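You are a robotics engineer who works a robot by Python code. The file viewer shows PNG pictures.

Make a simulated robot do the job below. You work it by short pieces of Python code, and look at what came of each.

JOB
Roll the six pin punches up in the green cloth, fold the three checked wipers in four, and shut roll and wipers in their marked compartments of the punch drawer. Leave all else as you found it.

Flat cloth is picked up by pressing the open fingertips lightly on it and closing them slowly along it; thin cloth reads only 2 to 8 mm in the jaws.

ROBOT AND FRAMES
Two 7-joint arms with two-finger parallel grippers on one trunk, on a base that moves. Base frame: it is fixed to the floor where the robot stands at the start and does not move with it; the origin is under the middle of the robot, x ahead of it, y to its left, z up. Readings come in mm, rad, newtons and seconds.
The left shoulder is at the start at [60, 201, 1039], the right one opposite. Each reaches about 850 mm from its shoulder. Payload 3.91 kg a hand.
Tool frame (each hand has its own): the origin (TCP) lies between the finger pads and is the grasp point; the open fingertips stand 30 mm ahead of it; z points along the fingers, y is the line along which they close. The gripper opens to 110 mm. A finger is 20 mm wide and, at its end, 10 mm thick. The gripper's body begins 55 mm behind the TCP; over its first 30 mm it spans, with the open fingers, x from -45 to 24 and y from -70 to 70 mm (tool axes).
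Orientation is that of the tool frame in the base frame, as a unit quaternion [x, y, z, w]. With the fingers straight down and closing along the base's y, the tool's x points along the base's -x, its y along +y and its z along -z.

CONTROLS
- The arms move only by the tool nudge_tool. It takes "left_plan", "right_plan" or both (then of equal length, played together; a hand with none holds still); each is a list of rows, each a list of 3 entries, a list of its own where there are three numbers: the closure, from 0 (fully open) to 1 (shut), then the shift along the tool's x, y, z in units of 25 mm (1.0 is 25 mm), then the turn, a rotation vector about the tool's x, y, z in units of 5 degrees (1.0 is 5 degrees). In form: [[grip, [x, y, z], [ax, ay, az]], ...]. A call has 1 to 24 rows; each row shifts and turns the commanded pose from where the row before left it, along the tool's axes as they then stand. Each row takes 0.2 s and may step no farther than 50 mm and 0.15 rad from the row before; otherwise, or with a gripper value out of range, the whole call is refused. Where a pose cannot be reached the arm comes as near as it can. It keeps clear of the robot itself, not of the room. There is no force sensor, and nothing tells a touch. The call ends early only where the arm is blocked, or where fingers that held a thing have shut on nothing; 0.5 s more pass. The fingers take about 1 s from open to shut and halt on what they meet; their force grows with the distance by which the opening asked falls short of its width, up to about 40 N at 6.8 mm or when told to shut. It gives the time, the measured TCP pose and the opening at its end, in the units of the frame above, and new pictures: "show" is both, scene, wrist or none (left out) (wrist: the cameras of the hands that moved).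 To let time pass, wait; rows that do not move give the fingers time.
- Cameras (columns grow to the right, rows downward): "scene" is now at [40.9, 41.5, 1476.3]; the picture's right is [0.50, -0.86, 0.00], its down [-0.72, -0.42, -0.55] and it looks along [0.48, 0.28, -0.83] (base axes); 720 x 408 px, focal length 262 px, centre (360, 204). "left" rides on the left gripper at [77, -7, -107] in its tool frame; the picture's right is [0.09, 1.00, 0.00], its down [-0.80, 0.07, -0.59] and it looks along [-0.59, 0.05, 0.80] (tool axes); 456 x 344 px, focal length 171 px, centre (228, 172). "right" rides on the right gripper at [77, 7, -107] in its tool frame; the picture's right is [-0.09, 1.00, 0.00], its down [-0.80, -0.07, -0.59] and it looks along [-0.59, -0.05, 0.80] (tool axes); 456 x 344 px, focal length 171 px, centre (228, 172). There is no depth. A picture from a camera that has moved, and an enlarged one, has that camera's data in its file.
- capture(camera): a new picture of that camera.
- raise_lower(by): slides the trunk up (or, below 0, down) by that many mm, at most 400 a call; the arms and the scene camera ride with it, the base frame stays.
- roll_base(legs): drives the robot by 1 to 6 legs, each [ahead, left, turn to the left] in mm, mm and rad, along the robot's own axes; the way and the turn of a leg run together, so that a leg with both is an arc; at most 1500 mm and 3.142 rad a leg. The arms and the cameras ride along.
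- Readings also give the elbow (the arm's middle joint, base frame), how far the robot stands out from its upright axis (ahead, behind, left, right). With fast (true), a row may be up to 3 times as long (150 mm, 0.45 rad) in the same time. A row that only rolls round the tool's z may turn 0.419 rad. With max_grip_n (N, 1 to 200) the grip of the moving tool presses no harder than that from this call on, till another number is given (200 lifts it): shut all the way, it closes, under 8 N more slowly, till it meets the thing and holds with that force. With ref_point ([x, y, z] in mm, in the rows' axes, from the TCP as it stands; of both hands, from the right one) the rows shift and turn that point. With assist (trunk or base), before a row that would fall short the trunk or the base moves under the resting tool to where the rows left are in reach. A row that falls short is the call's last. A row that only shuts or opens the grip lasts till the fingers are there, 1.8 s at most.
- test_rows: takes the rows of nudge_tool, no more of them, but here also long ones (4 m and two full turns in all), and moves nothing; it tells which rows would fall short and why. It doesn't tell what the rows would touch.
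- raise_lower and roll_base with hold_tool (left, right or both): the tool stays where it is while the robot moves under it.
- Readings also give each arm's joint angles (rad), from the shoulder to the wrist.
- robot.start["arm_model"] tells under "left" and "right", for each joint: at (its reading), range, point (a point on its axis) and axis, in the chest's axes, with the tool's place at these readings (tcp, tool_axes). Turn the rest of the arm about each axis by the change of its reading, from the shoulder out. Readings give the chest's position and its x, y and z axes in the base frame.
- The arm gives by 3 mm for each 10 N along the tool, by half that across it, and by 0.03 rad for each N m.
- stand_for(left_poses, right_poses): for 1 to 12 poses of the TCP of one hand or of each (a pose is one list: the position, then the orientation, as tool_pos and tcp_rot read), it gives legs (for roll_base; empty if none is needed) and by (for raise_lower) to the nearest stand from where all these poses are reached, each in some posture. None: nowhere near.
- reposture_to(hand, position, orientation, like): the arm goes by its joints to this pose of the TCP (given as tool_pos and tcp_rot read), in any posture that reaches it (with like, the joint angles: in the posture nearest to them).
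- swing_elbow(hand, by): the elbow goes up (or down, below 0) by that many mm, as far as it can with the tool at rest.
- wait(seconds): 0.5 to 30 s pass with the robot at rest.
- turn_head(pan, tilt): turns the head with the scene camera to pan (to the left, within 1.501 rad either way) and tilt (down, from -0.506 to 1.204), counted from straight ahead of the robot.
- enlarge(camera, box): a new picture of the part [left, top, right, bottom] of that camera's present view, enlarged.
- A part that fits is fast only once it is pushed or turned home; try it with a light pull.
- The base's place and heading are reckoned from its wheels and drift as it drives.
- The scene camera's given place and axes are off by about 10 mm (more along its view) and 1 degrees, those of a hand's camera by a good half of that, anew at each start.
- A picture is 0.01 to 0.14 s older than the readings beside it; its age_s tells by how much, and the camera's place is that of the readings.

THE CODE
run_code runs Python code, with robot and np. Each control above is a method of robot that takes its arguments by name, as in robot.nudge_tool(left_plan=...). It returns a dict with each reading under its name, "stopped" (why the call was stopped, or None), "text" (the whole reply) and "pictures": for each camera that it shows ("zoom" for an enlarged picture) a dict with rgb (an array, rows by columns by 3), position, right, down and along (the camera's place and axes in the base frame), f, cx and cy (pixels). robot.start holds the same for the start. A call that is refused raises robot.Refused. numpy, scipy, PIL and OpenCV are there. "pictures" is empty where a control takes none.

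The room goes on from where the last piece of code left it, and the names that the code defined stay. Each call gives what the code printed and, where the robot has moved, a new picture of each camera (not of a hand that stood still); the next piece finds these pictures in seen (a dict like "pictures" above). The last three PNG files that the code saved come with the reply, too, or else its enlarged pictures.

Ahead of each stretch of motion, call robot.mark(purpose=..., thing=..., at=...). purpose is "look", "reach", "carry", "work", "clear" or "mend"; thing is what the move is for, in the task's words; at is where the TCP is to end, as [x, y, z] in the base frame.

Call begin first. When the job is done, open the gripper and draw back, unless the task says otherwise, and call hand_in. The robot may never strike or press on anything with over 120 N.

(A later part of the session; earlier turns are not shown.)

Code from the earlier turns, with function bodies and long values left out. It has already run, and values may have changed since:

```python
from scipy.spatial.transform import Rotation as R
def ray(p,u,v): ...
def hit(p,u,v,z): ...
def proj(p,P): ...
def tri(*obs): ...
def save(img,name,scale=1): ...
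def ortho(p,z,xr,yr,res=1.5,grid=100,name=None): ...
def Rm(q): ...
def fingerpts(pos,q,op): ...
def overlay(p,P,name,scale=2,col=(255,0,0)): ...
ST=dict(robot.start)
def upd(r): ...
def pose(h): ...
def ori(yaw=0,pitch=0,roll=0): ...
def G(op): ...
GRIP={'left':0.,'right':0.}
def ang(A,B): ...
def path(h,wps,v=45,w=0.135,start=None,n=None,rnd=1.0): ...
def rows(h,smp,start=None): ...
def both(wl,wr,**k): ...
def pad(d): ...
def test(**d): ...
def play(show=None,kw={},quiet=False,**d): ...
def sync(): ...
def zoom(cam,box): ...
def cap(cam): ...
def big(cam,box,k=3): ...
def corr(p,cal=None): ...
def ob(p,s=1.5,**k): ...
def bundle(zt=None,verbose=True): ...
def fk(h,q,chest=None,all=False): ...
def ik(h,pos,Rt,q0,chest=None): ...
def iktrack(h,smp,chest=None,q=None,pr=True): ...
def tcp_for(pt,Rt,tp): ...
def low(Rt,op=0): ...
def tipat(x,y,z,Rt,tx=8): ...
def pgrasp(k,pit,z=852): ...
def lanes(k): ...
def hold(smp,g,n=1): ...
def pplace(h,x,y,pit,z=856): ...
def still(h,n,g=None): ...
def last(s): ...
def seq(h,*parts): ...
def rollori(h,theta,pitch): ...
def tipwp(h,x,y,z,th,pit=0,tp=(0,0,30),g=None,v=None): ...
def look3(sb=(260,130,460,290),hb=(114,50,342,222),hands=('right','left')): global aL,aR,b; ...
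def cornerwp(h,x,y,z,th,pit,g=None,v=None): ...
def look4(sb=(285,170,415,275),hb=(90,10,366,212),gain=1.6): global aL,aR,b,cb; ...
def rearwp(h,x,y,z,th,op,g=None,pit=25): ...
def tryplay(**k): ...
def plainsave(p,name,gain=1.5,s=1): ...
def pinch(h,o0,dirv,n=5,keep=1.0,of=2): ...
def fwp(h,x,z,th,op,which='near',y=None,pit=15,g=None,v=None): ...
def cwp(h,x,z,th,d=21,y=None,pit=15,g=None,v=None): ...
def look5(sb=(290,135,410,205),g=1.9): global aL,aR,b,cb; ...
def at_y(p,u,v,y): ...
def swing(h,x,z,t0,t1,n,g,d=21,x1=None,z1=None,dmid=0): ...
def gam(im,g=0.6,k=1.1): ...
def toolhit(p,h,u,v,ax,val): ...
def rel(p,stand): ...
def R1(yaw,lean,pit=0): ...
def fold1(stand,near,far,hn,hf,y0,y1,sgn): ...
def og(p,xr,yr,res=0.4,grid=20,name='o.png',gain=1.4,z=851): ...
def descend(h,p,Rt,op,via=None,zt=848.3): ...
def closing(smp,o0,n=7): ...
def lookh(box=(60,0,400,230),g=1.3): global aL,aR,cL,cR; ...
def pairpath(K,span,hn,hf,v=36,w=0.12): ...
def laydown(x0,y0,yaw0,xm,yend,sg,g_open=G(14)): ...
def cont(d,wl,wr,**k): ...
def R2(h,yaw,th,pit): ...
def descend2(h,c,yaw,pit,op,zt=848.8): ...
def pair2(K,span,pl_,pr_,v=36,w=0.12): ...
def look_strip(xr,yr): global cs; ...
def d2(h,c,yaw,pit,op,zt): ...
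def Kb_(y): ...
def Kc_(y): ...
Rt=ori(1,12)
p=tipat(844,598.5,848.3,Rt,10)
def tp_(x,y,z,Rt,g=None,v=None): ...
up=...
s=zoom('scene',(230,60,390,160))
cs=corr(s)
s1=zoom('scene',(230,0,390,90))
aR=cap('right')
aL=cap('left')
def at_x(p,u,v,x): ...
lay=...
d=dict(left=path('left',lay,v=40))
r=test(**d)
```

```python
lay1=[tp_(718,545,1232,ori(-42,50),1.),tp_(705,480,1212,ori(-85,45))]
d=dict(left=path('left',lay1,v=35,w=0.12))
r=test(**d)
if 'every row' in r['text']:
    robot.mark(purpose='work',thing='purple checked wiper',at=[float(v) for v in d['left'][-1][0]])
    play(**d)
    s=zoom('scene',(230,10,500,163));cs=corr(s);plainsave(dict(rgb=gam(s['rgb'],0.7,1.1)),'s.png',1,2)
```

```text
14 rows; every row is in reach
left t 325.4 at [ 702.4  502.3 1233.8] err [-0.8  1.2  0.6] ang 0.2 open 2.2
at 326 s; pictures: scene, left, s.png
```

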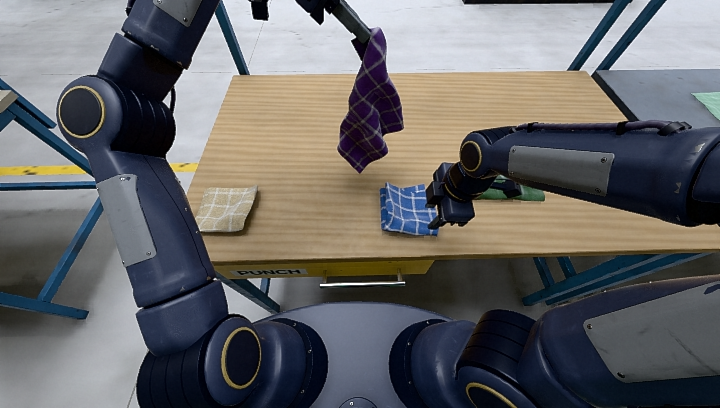

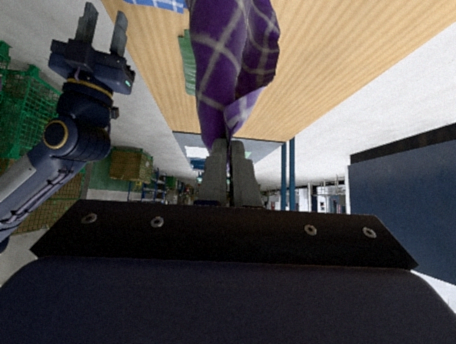

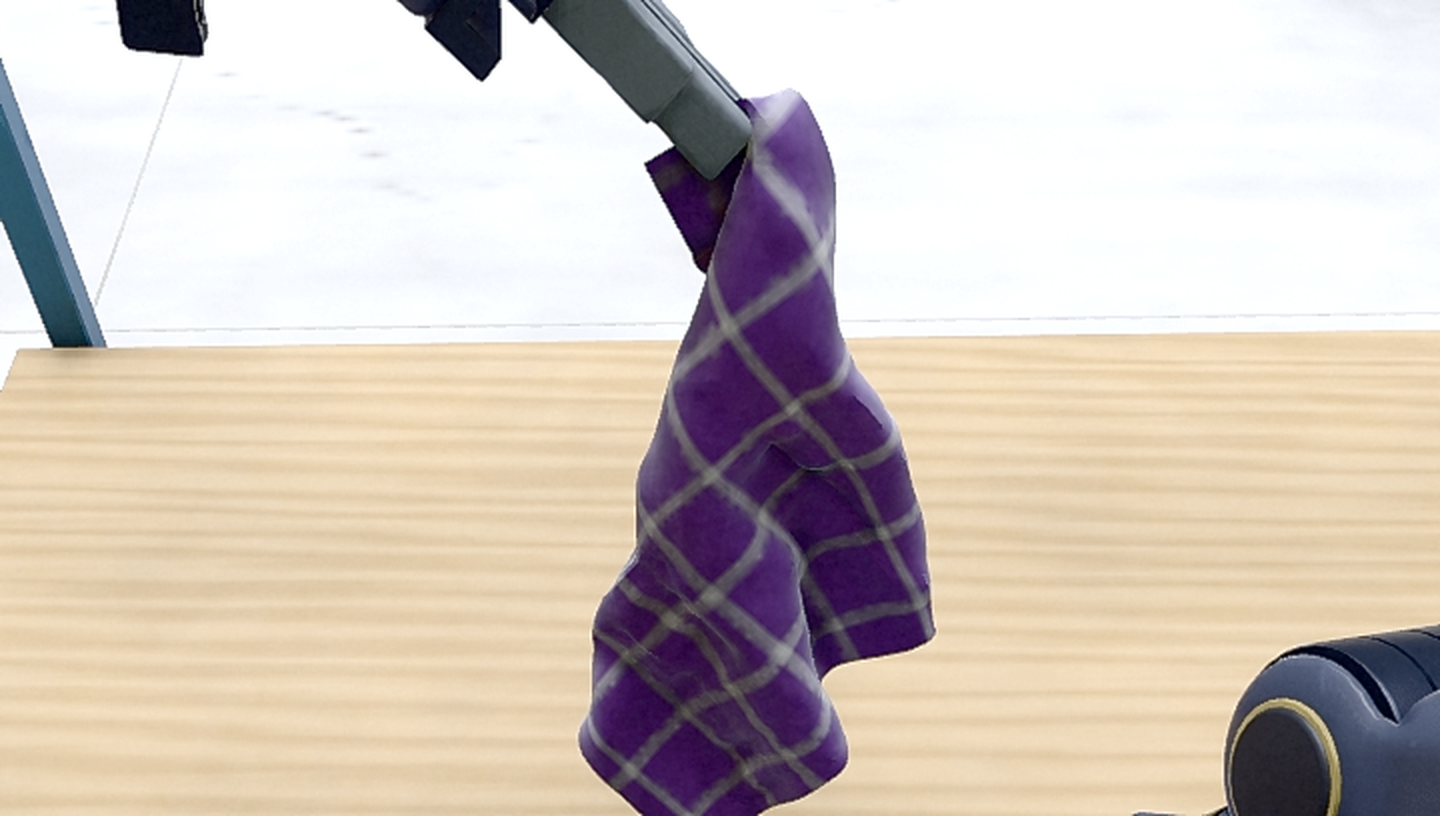

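```python
def RL_(yaw,pit,th): return R.from_euler('y',-th,degrees=True).as_matrix()@ori(yaw,pit)
lay2=[tp_(750,505,1225,RL_(-88,40,12),1.,28),tp_(785,525,1218,RL_(-90,36,24),1.,24),tp_(750,545,1185,RL_(-90,34,26),1.,30),tp_(660,595,1090,RL_(-90,28,24),1.,34),tp_(570,650,990,RL_(-90,22,18),1.,34),tp_(515,685,940,RL_(-90,18,12),1.,28)]
d=dict(left=path('left',lay2,v=34,w=0.12))
r=test(**d)
if 'every row' in r['text']:
    robot.mark(purpose='work',thing='purple checked wiper',at=[float(v) for v in d['left'][-1][0]])
    play(**d)
    s=big('scene',(250,110,410,230),6);cs=corr(s);plainsave(s,'s.png',1.3,1.5)
```

```text
18 rows; every row is in reach
left t 331.8 at [509.6 695.4 968.1] err [0.5 1.1 0.2] ang 0.4 open 2.2
at 332 s; pictures: scene, left, s.png
```

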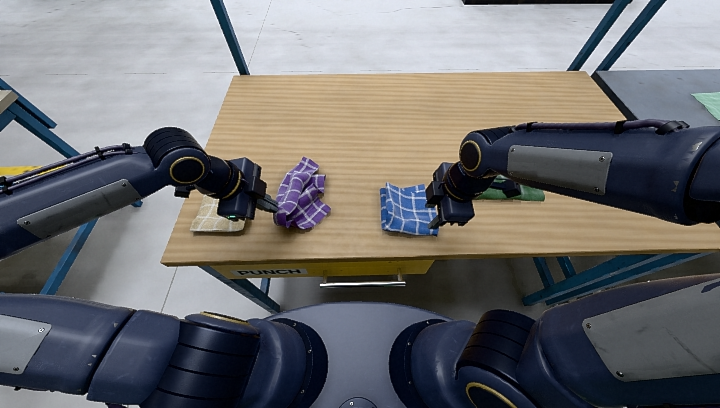

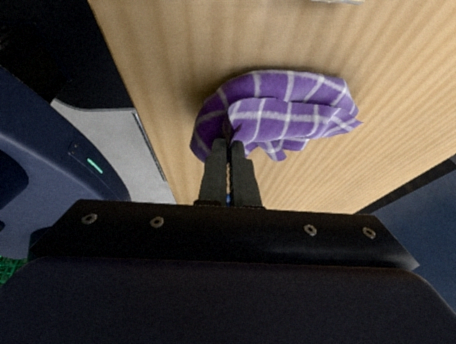

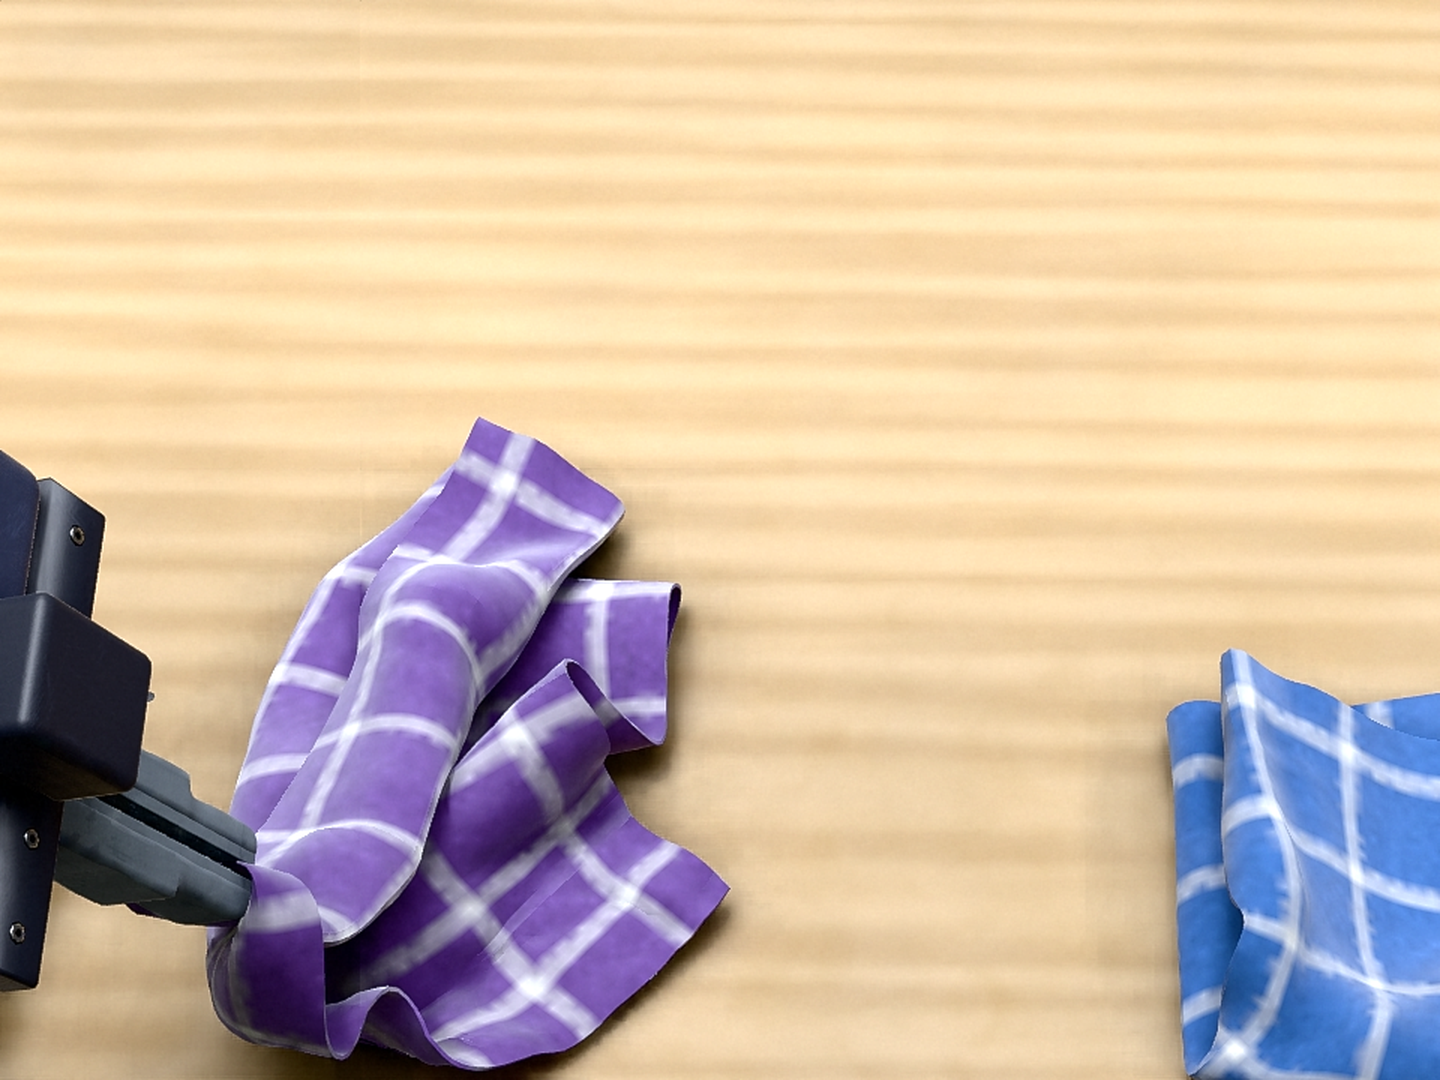

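```python
aL=big('left',(180,50,380,180),6);cL=corr(aL);plainsave(aL,'a.png',1.3,1.2)
s=zoom('scene',(270,150,345,200));cs=corr(s);plainsave(s,'s.png',1.3,2)
```

```text
at 332 s; pictures: a.png, s.png
```

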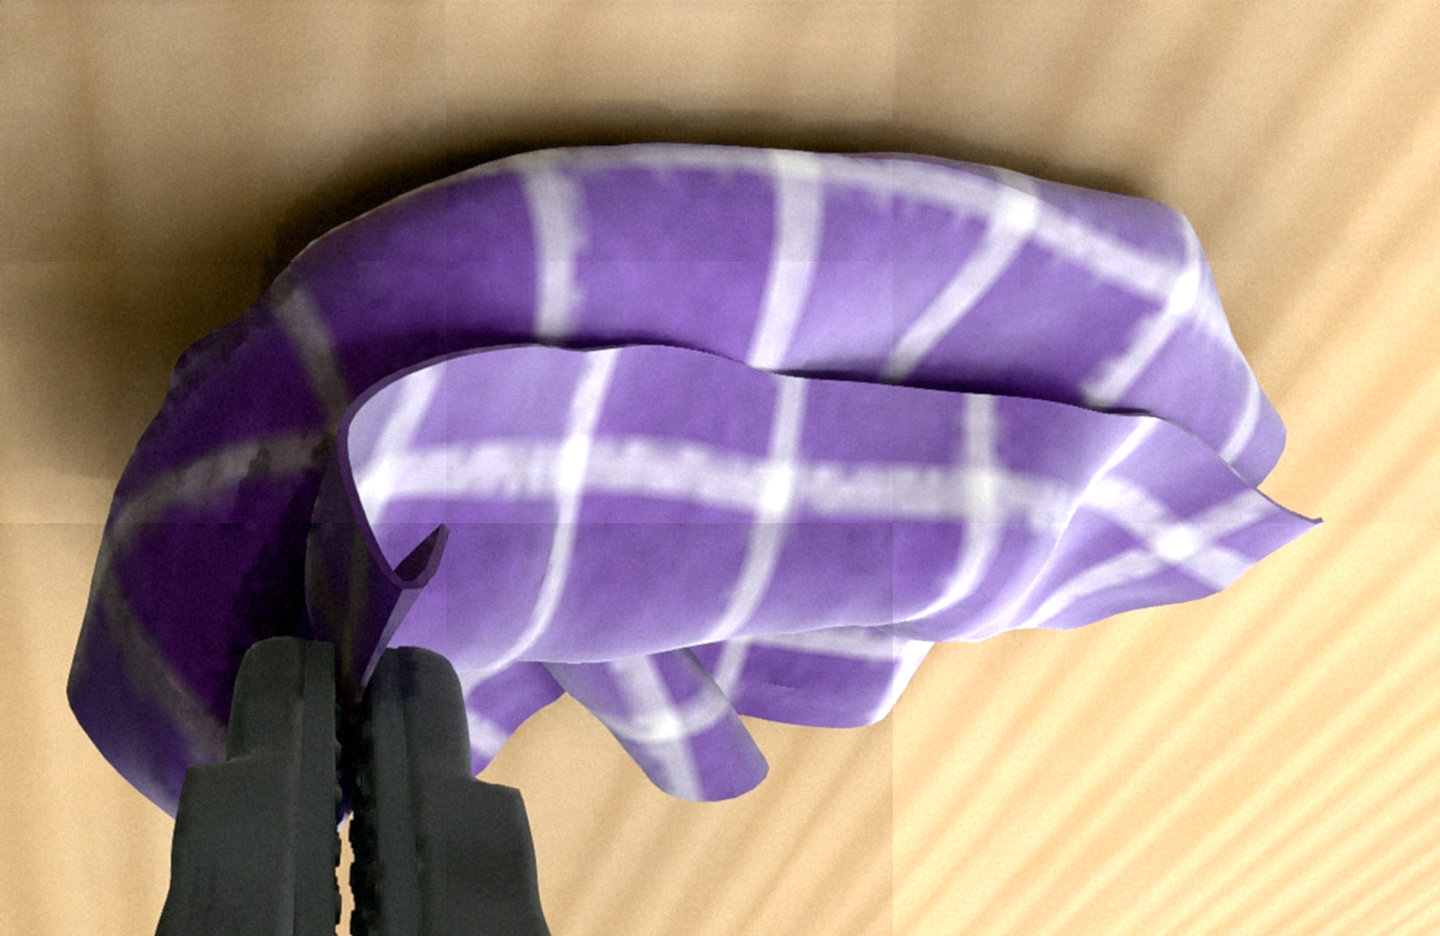

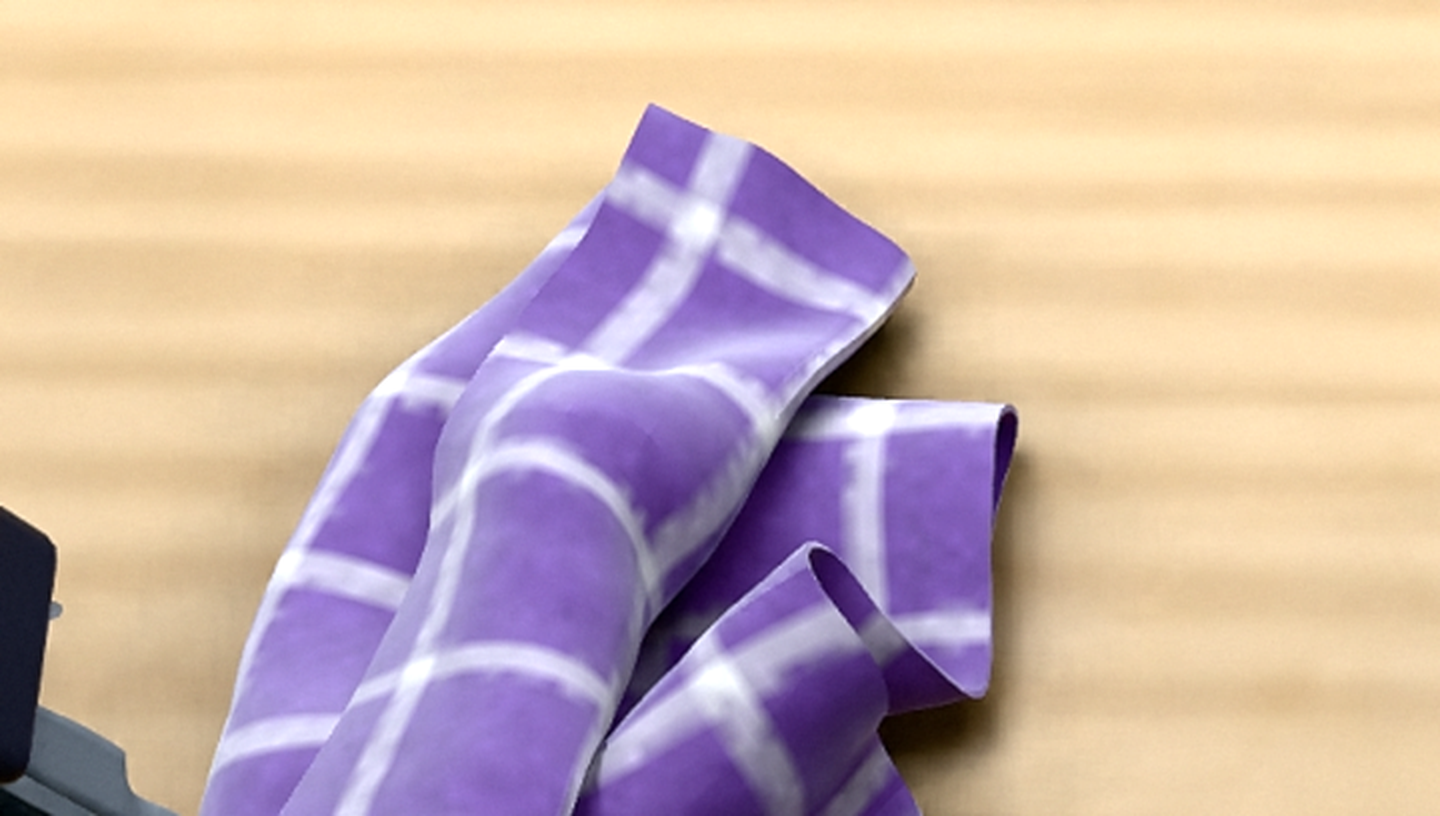

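```python
F=dict(D=((1322,520),(652,104)),e7=((1258,495),(617,183)),X=((1178,543),(700,222)),cd1=((1237,580),(733,140)),e6=((1148,418),(500,342)),X6=((1085,485),(590,362)),e5=((982,395),(433,520)),X5=((983,495),(470,485)))
for k,(a,b_) in F.items(): print(k,tri((cL,a[0]/1.2,a[1]/1.2),(cs,b_[0]/2,b_[1]/2)))
print([hit(cs,915/2,272/2,z) for z in (860,875,890)])
print('under',[hit(cL,1285/1.2,440/1.2,z) for z in (852,860,870)])
```

```text
D (array([724.6, 656.2, 880.9]), [0.3, 0.3])
e7 (array([708.4, 660.8, 878.2]), [0.1, 0.1])
X (array([703.4, 646.5, 874.2]), [0.4, 0.4])
cd1 (array([717.1, 641.3, 880.3]), [0.5, 0.5])
e6 (array([674.3, 677.1, 875.7]), [0.1, 0.1])
X6 (array([672.1, 661.9, 873.9]), [0.3, 0.3])
e5 (array([636.9, 683.3, 875.9]), [0.6, 0.6])
X5 (array([634.4, 674. , 889.6]), [1.1, 1.1])
[array([703.8, 610.6, 860. ]), array([691.1, 607.6, 875. ]), array([678.3, 604.7, 890. ])]
under [array([740. , 653.2, 852. ]), array([729.1, 659.2, 860. ]), array([715.5, 666.8, 870. ])]
at 332 s; pictures: none, as the robot has not moved
```

```python
for k,(a,b_) in dict(Xb6=((1183,295),(400,385)),Xb5=((1018,212),(290,572))).items(): print(k,tri((cL,a[0]/1.2,a[1]/1.2),(cs,b_[0]/2,b_[1]/2)))
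print('line7',tri((cL,1250/1.2,410/1.2),(cs,565/2,238/2)))
RD_=R2('right',-27,0,15)
wr=[((560,400,985),ori(82,10),G(38)),tp_(692,600,925,RD_,G(36))]
d=dict(right=path('right',wr))
r=test(**d)
if 'every row' in r['text']:
    robot.mark(purpose='reach',thing='purple checked wiper',at=[712.,640.,895.])
    play(**d)
    aR=big('right',(130,90,330,210),6);cR=corr(aR);plainsave(aR,'a.png',1.4,1.2)
```

```text
Xb6 (array([671.6, 695.7, 868.5]), [0.6, 0.6])
Xb5 (array([633.2, 708.8, 866.8]), [0.9, 0.9])
line7 (array([705.5, 671.8, 867.1]), [0.2, 0.2])
9 rows; every row is in reach
right t 334.8 at [688.8 593.  954.6] err [ 0.3 -0.1  0.6] ang 0.1 open 37.2
at 335 s; pictures: scene, right, a.png
```

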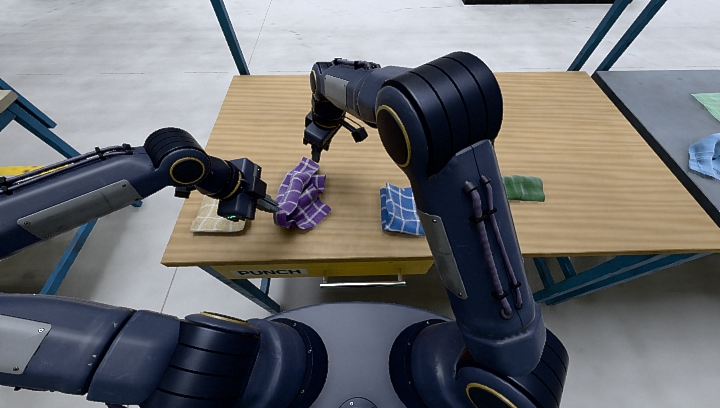

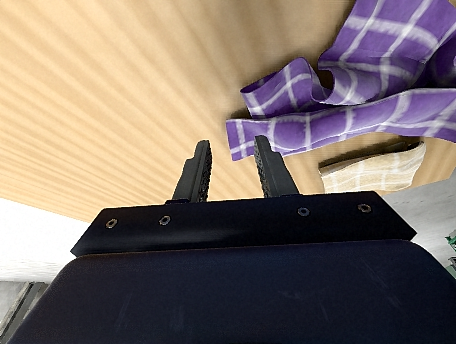

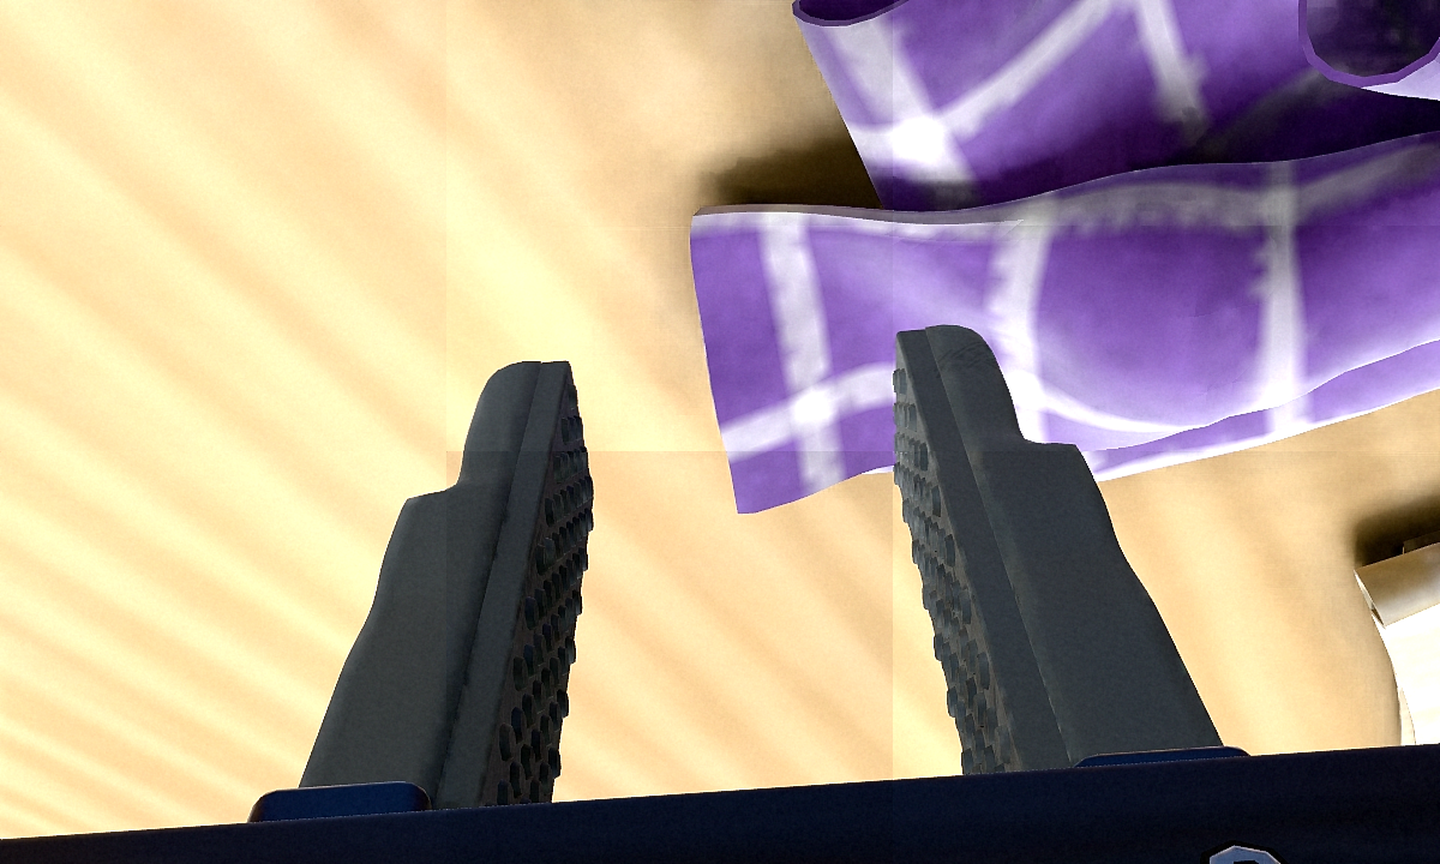

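```python
s=path('right',[tp_(708,645,900,RD_,G(30),35),tp_(710.3,648.5,880,RD_,G(30),20),tp_(710.3,648.5,864.5,RD_,G(30),12)])
s=closing(s,30,5)
play(right=s)
aR=big('right',(160,90,320,210),6);cR=corr(aR);aL=big('left',(280,70,400,190),6)
save((np.hstack([aR['rgb'],aL['rgb']])*1.5).clip(0,255),'a.png')
```

```text
right t 343.1 at [707.3 641.3 893.8] err [ 0.5 -0.3  0.3] ang 0.1 open 0.0
at 343 s; pictures: scene, right, a.png
```

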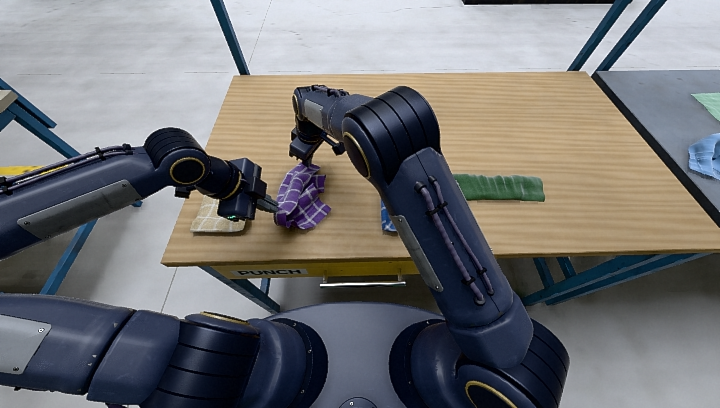

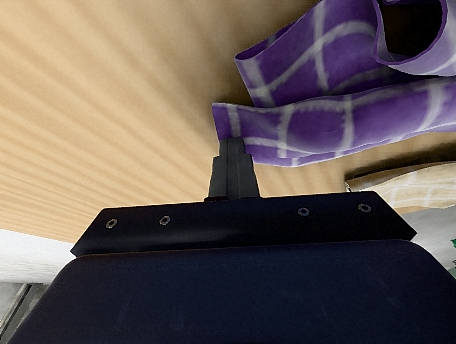

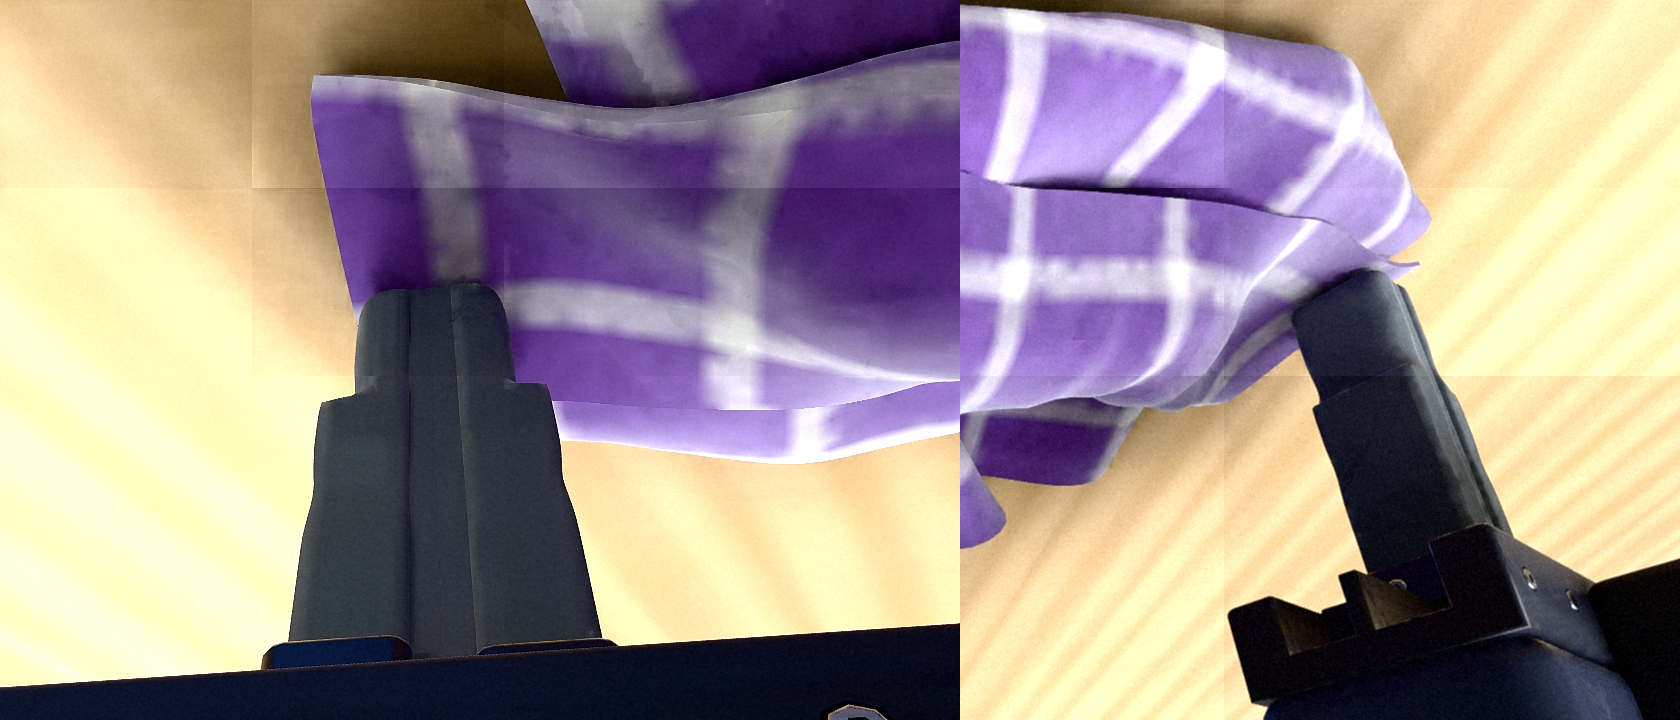

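```python
for nm,(u,v) in dict(r5=(655,570),r6=(770,420),crest5=(530,452),crest6=(690,372),loop=(812,545)).items(): print(nm,[hit(cs,u/2,v/2,z) for z in (870,880,890)])
RH_=ori(165,0)
s=path('right',[tp_(708,646,905,RD_,G(20),30),tp_(680,645,925,ori(110,8),G(50)),tp_(651,656,918,RH_,G(64))])
r=test(right=s);iktrack('right',s)
```

```text
r5 [array([630.4, 646.5, 870. ]), array([623.1, 643.9, 880. ]), array([615.7, 641.3, 890. ])]
r6 [array([662.3, 630.6, 870. ]), array([654.4, 628.2, 880. ]), array([646.5, 625.9, 890. ])]
crest5 [array([655.2, 670.6, 870. ]), array([647.4, 667.6, 880. ]), array([639.6, 664.6, 890. ])]
crest6 [array([672.7, 645.4, 870. ]), array([664.6, 642.8, 880. ]), array([656.5, 640.2, 890. ])]
loop [array([635.8, 620.9, 870. ]), array([628.3, 618.7, 880. ]), array([620.8, 616.5, 890. ])]
16 rows; every row is in reach
right q [-0.79, 1.17, -0.18, 0.92, -0.11, 1.29, -2.14] err 0.0 margin 0.69 elbow [ 428.8  454.7 1239.3]
at 343 s; pictures: scene
```

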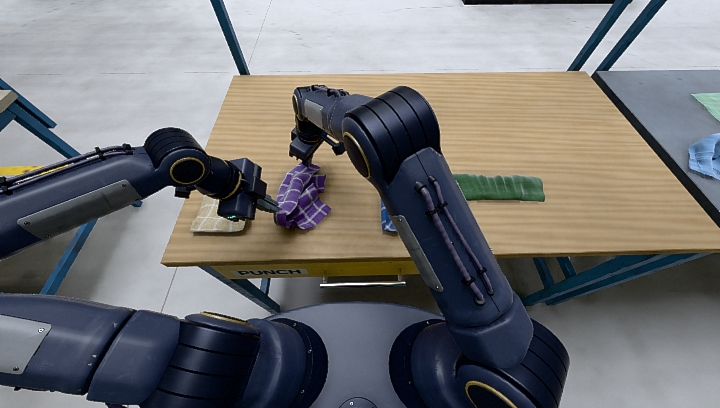

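```python
robot.mark(purpose='mend',thing='purple checked wiper',at=[650.,656.,901.])
play(right=s)
aR=big('right',(130,70,330,210),6);cR=corr(aR)
s_=zoom('scene',(270,150,345,200));cs=corr(s_);plainsave(s_,'s.png',1.3,2)
aL=big('left',(220,50,400,180),6);cL=corr(aL)
im=np.zeros((840,2280,3));im[:,:1200]=aR['rgb'];im[:780,1200:]=aL['rgb'];save((im*1.4).clip(0,255),'a.png',0.75)
```

```text
right t 346.8 at [651.8 656.1 947.6] err [ 0.8  0.1 -0.4] ang 0.3 open 62.2
at 347 s; pictures: scene, right, s.png, a.png
```

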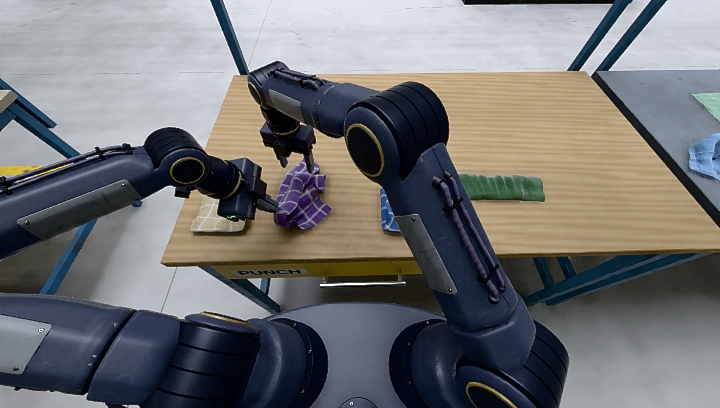

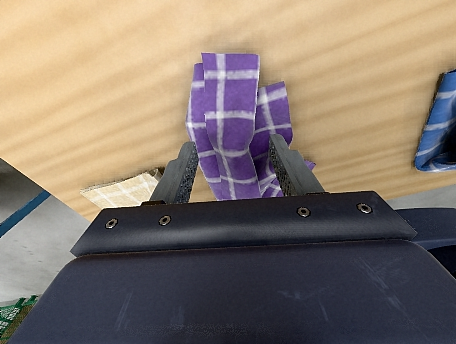

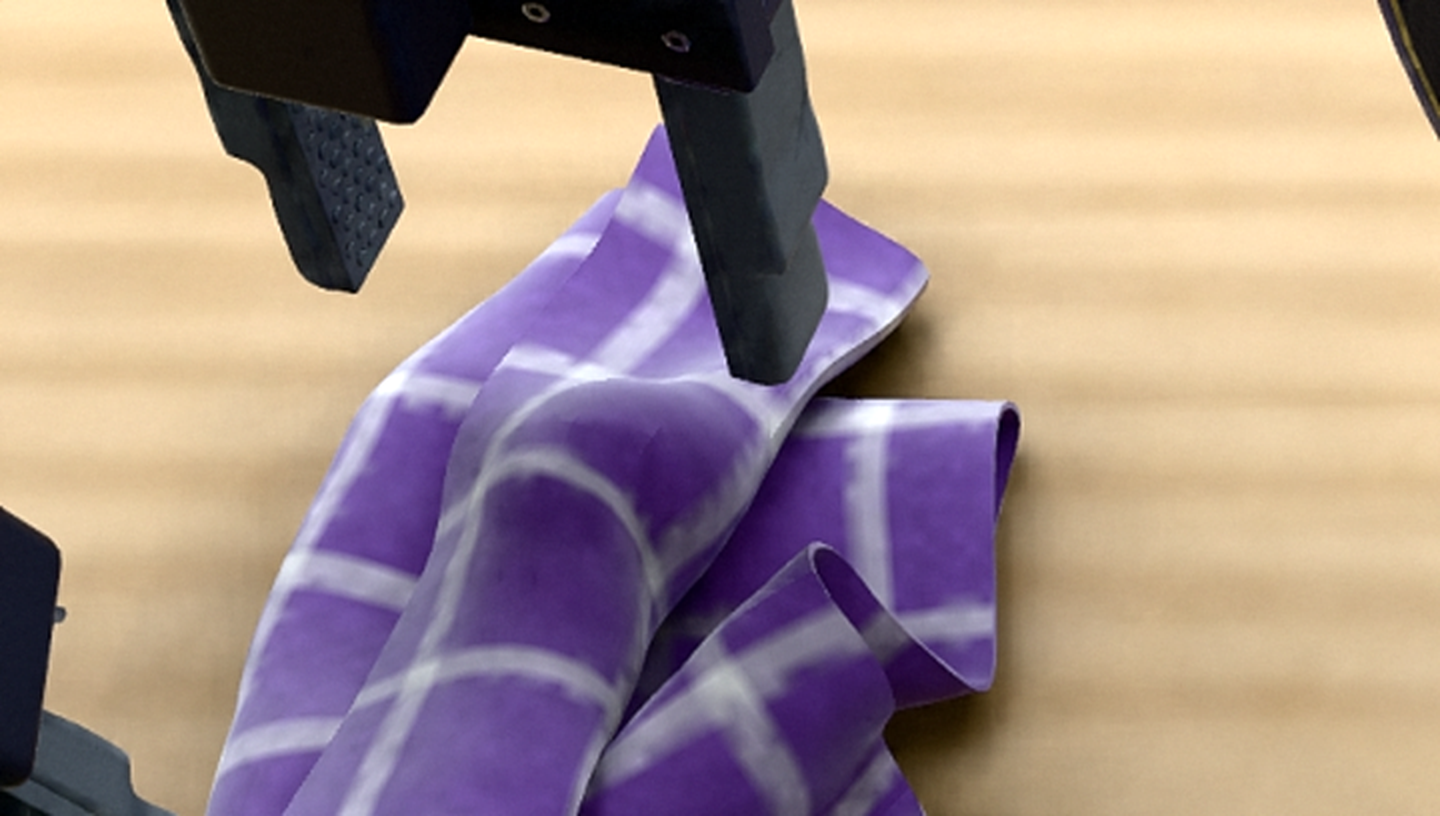

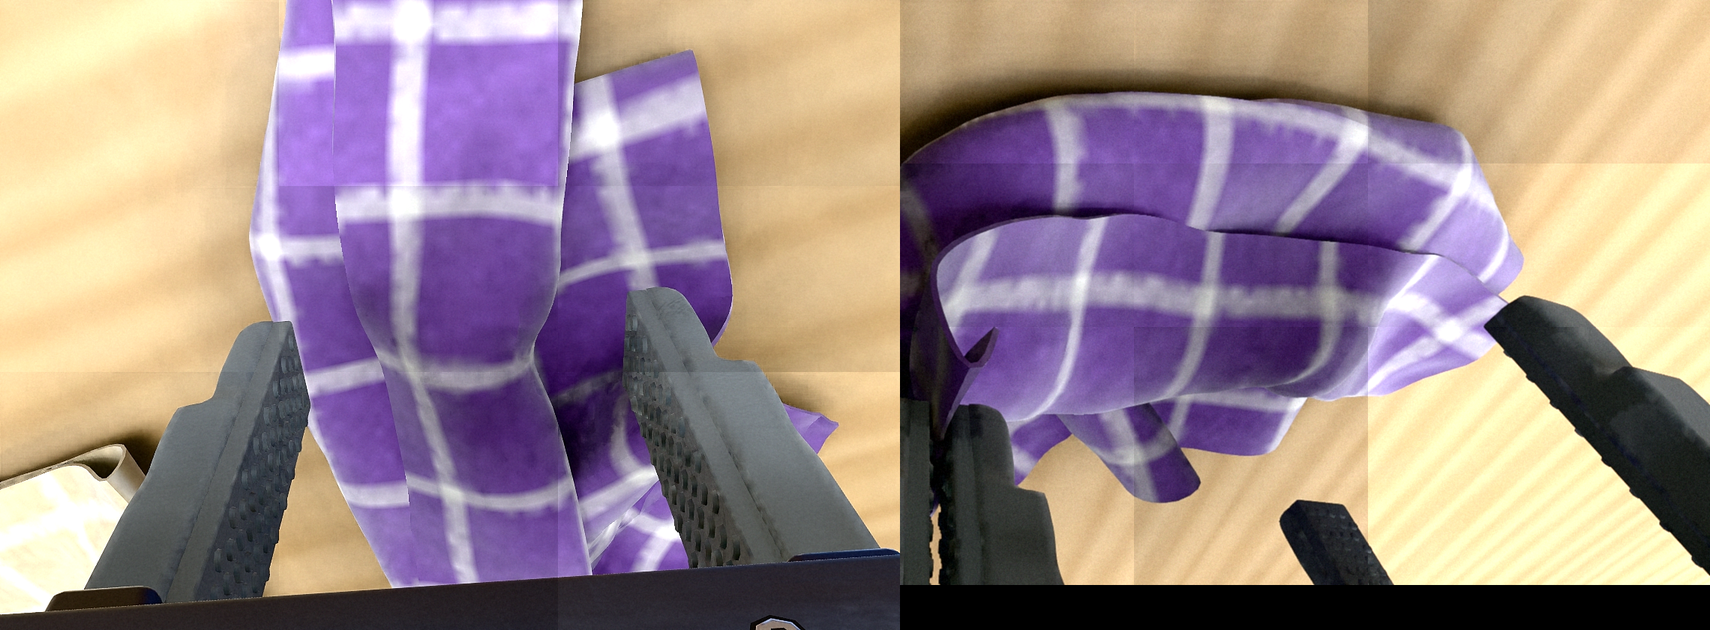

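```python
s=path('right',[tp_(644,658,895,RH_,G(58),25),tp_(643,658.5,871.5,RH_,G(58),14)])
s=closing(s,58,6)
play(right=s)
aR=big('right',(150,20,310,210),4);cR=corr(aR);aL=big('left',(220,50,400,180),5)
im=np.zeros((760,1540,3));im[:,:640]=aR['rgb'];im[:650,640:]=aL['rgb'];save((im*1.4).clip(0,255),'a.png')
```

```text
right t 355.5 at [643.3 658.6 901.3] err [ 0.3  0.1 -0.2] ang 0.3 open 2.5
at 356 s; pictures: scene, right, a.png
```

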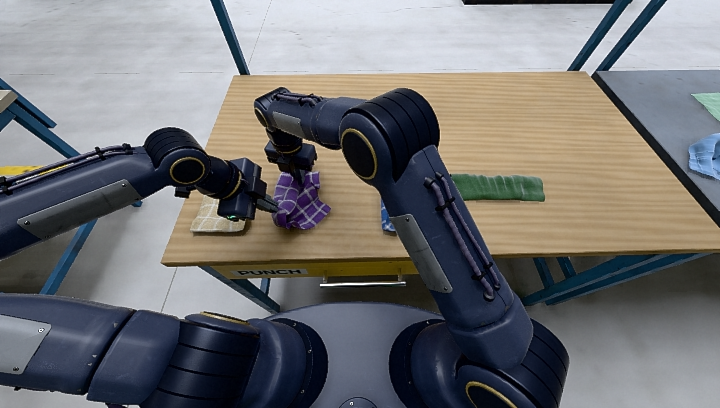

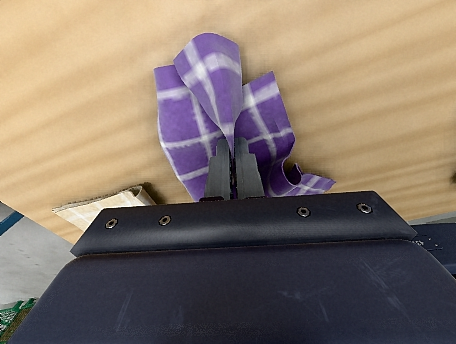

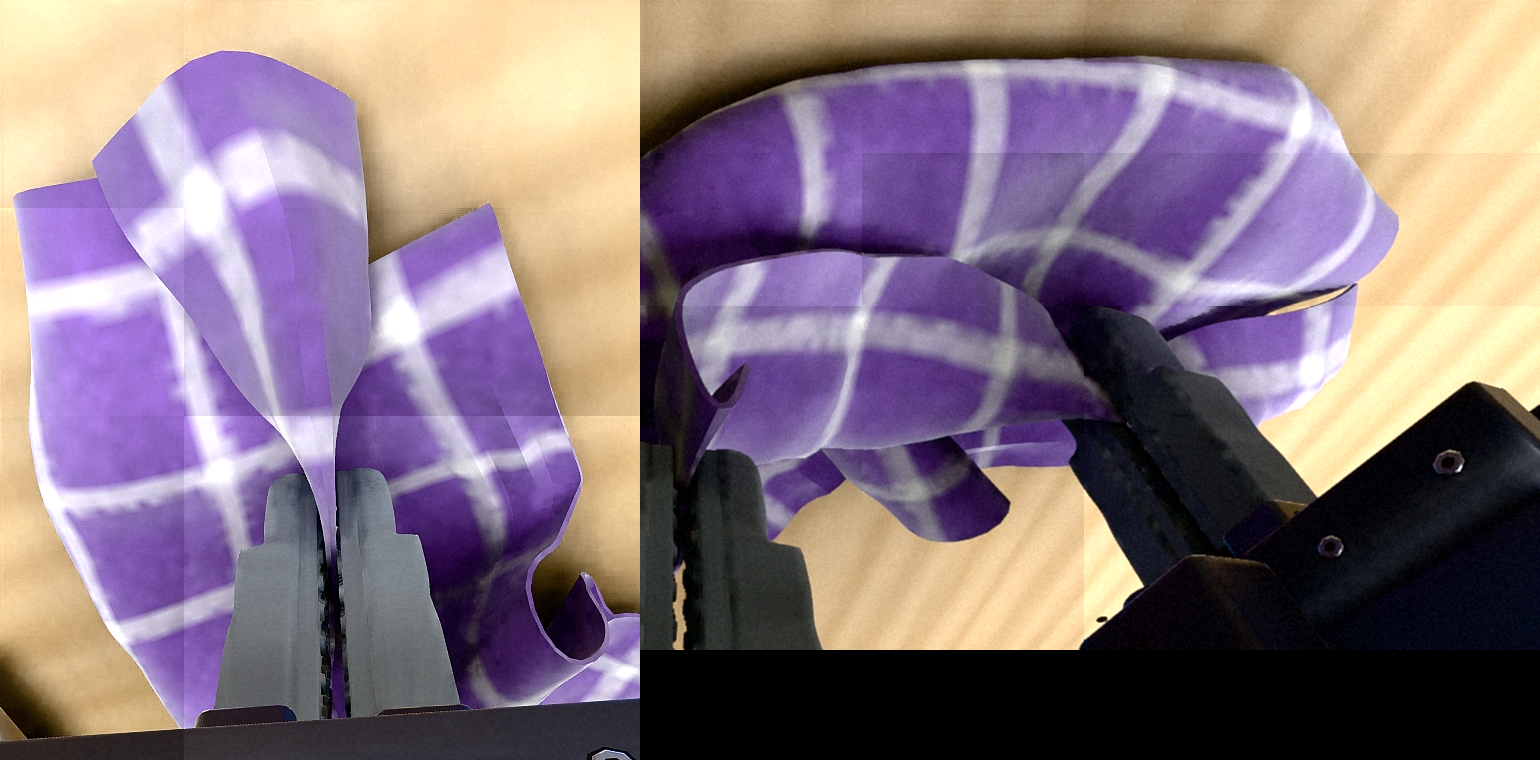

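```python
wl=[tp_(520,690,985,RL_(-90,16,8),1.),tp_(540,710,1060,RL_(-90,14,4)),tp_(570,732,1135,RL_(-90,12,0))]
wr=[tp_(655,632,950,ori(150,0),1.),tp_(635,585,1045,ori(120,0)),tp_(570,563,1135,ori(90,0))]
d=both(wl,wr,v=32,w=0.12)
print([round(float(np.linalg.norm((a[0]+a[1][:,2]*30)-(b_[0]+b_[1][:,2]*30)))) for a,b_ in zip(d['left'],d['right'])])
r=test(**d)
if 'every row' in r['text']:
    robot.mark(purpose='work',thing='purple checked wiper',at=[float(v) for v in d['right'][-1][0]])
    play(**d)
    s_=zoom('scene',(190,50,460,240));cs=corr(s_);plainsave(dict(rgb=gam(s_['rgb'],0.7,1.1)),'s.png',1,2)
```

```text
[146, 147, 149, 149, 149, 150, 154, 156, 155, 155, 159, 165, 169]
13 rows; every row is in reach
left t 358.6 at [ 570.   734.5 1166.3] err [ 0.  -3.7  2. ] ang 1.5 open 2.2
right t 358.6 at [ 569.1  568.5 1165.3] err [-0.9  5.5  0.3] ang 0.5 open 2.5
at 359 s; pictures: scene, right, left, s.png
```

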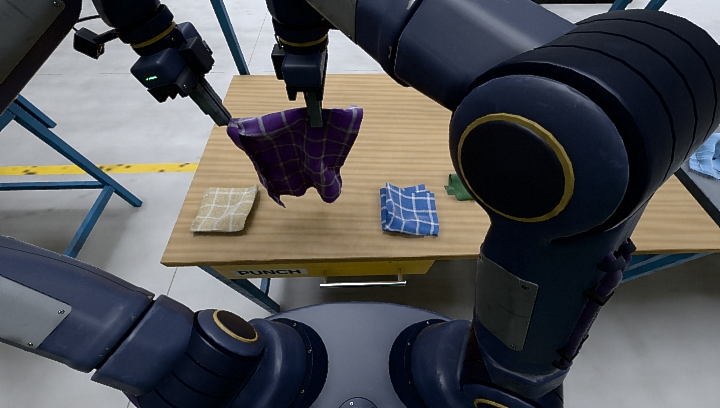

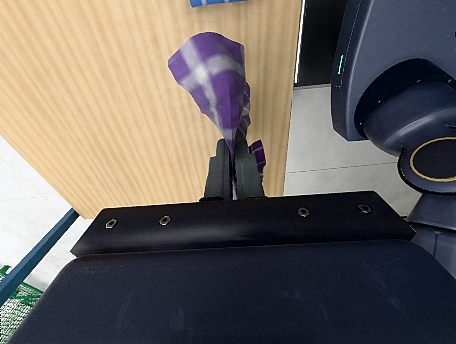

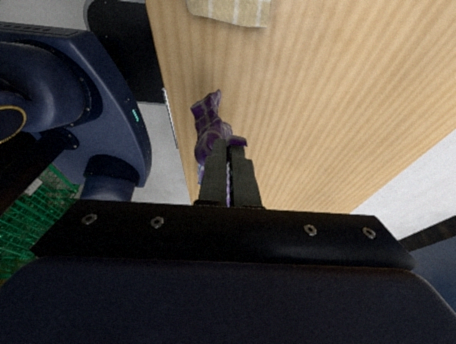

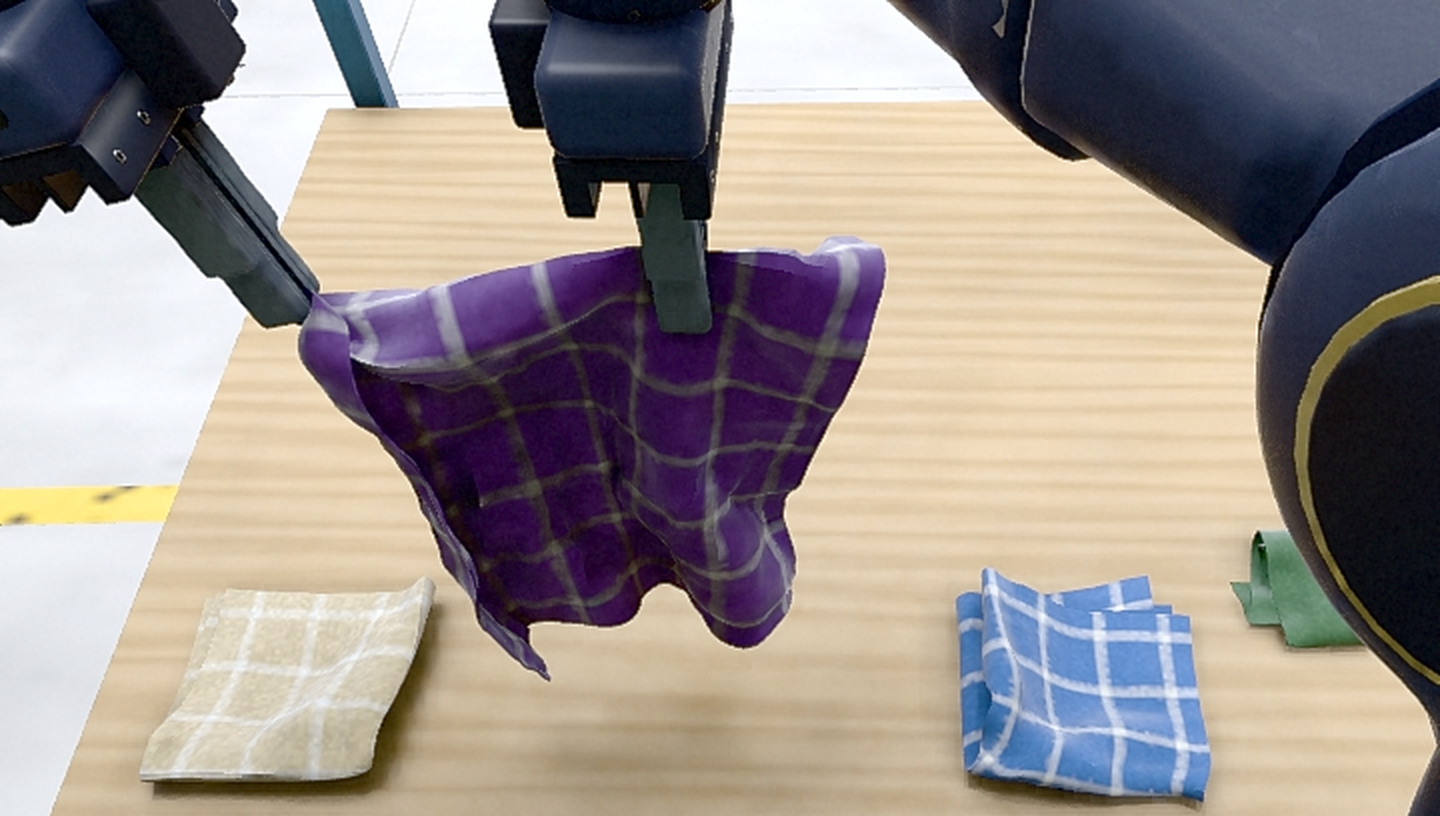

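```python
s_=big('scene',(215,95,375,215),6);cs=corr(s_);plainsave(dict(rgb=gam(s_['rgb'],0.55,1.15)),'s.png',1,1.5)
aR=big('right',(150,20,310,200),4);cR=corr(aR);aL=big('left',(170,70,290,190),6);cL=corr(aL)
save(gam(np.hstack([aL['rgb'],aR['rgb']]),0.6,1.1),'a.png',1.1)
```

```text
at 361 s; pictures: s.png, a.png
```

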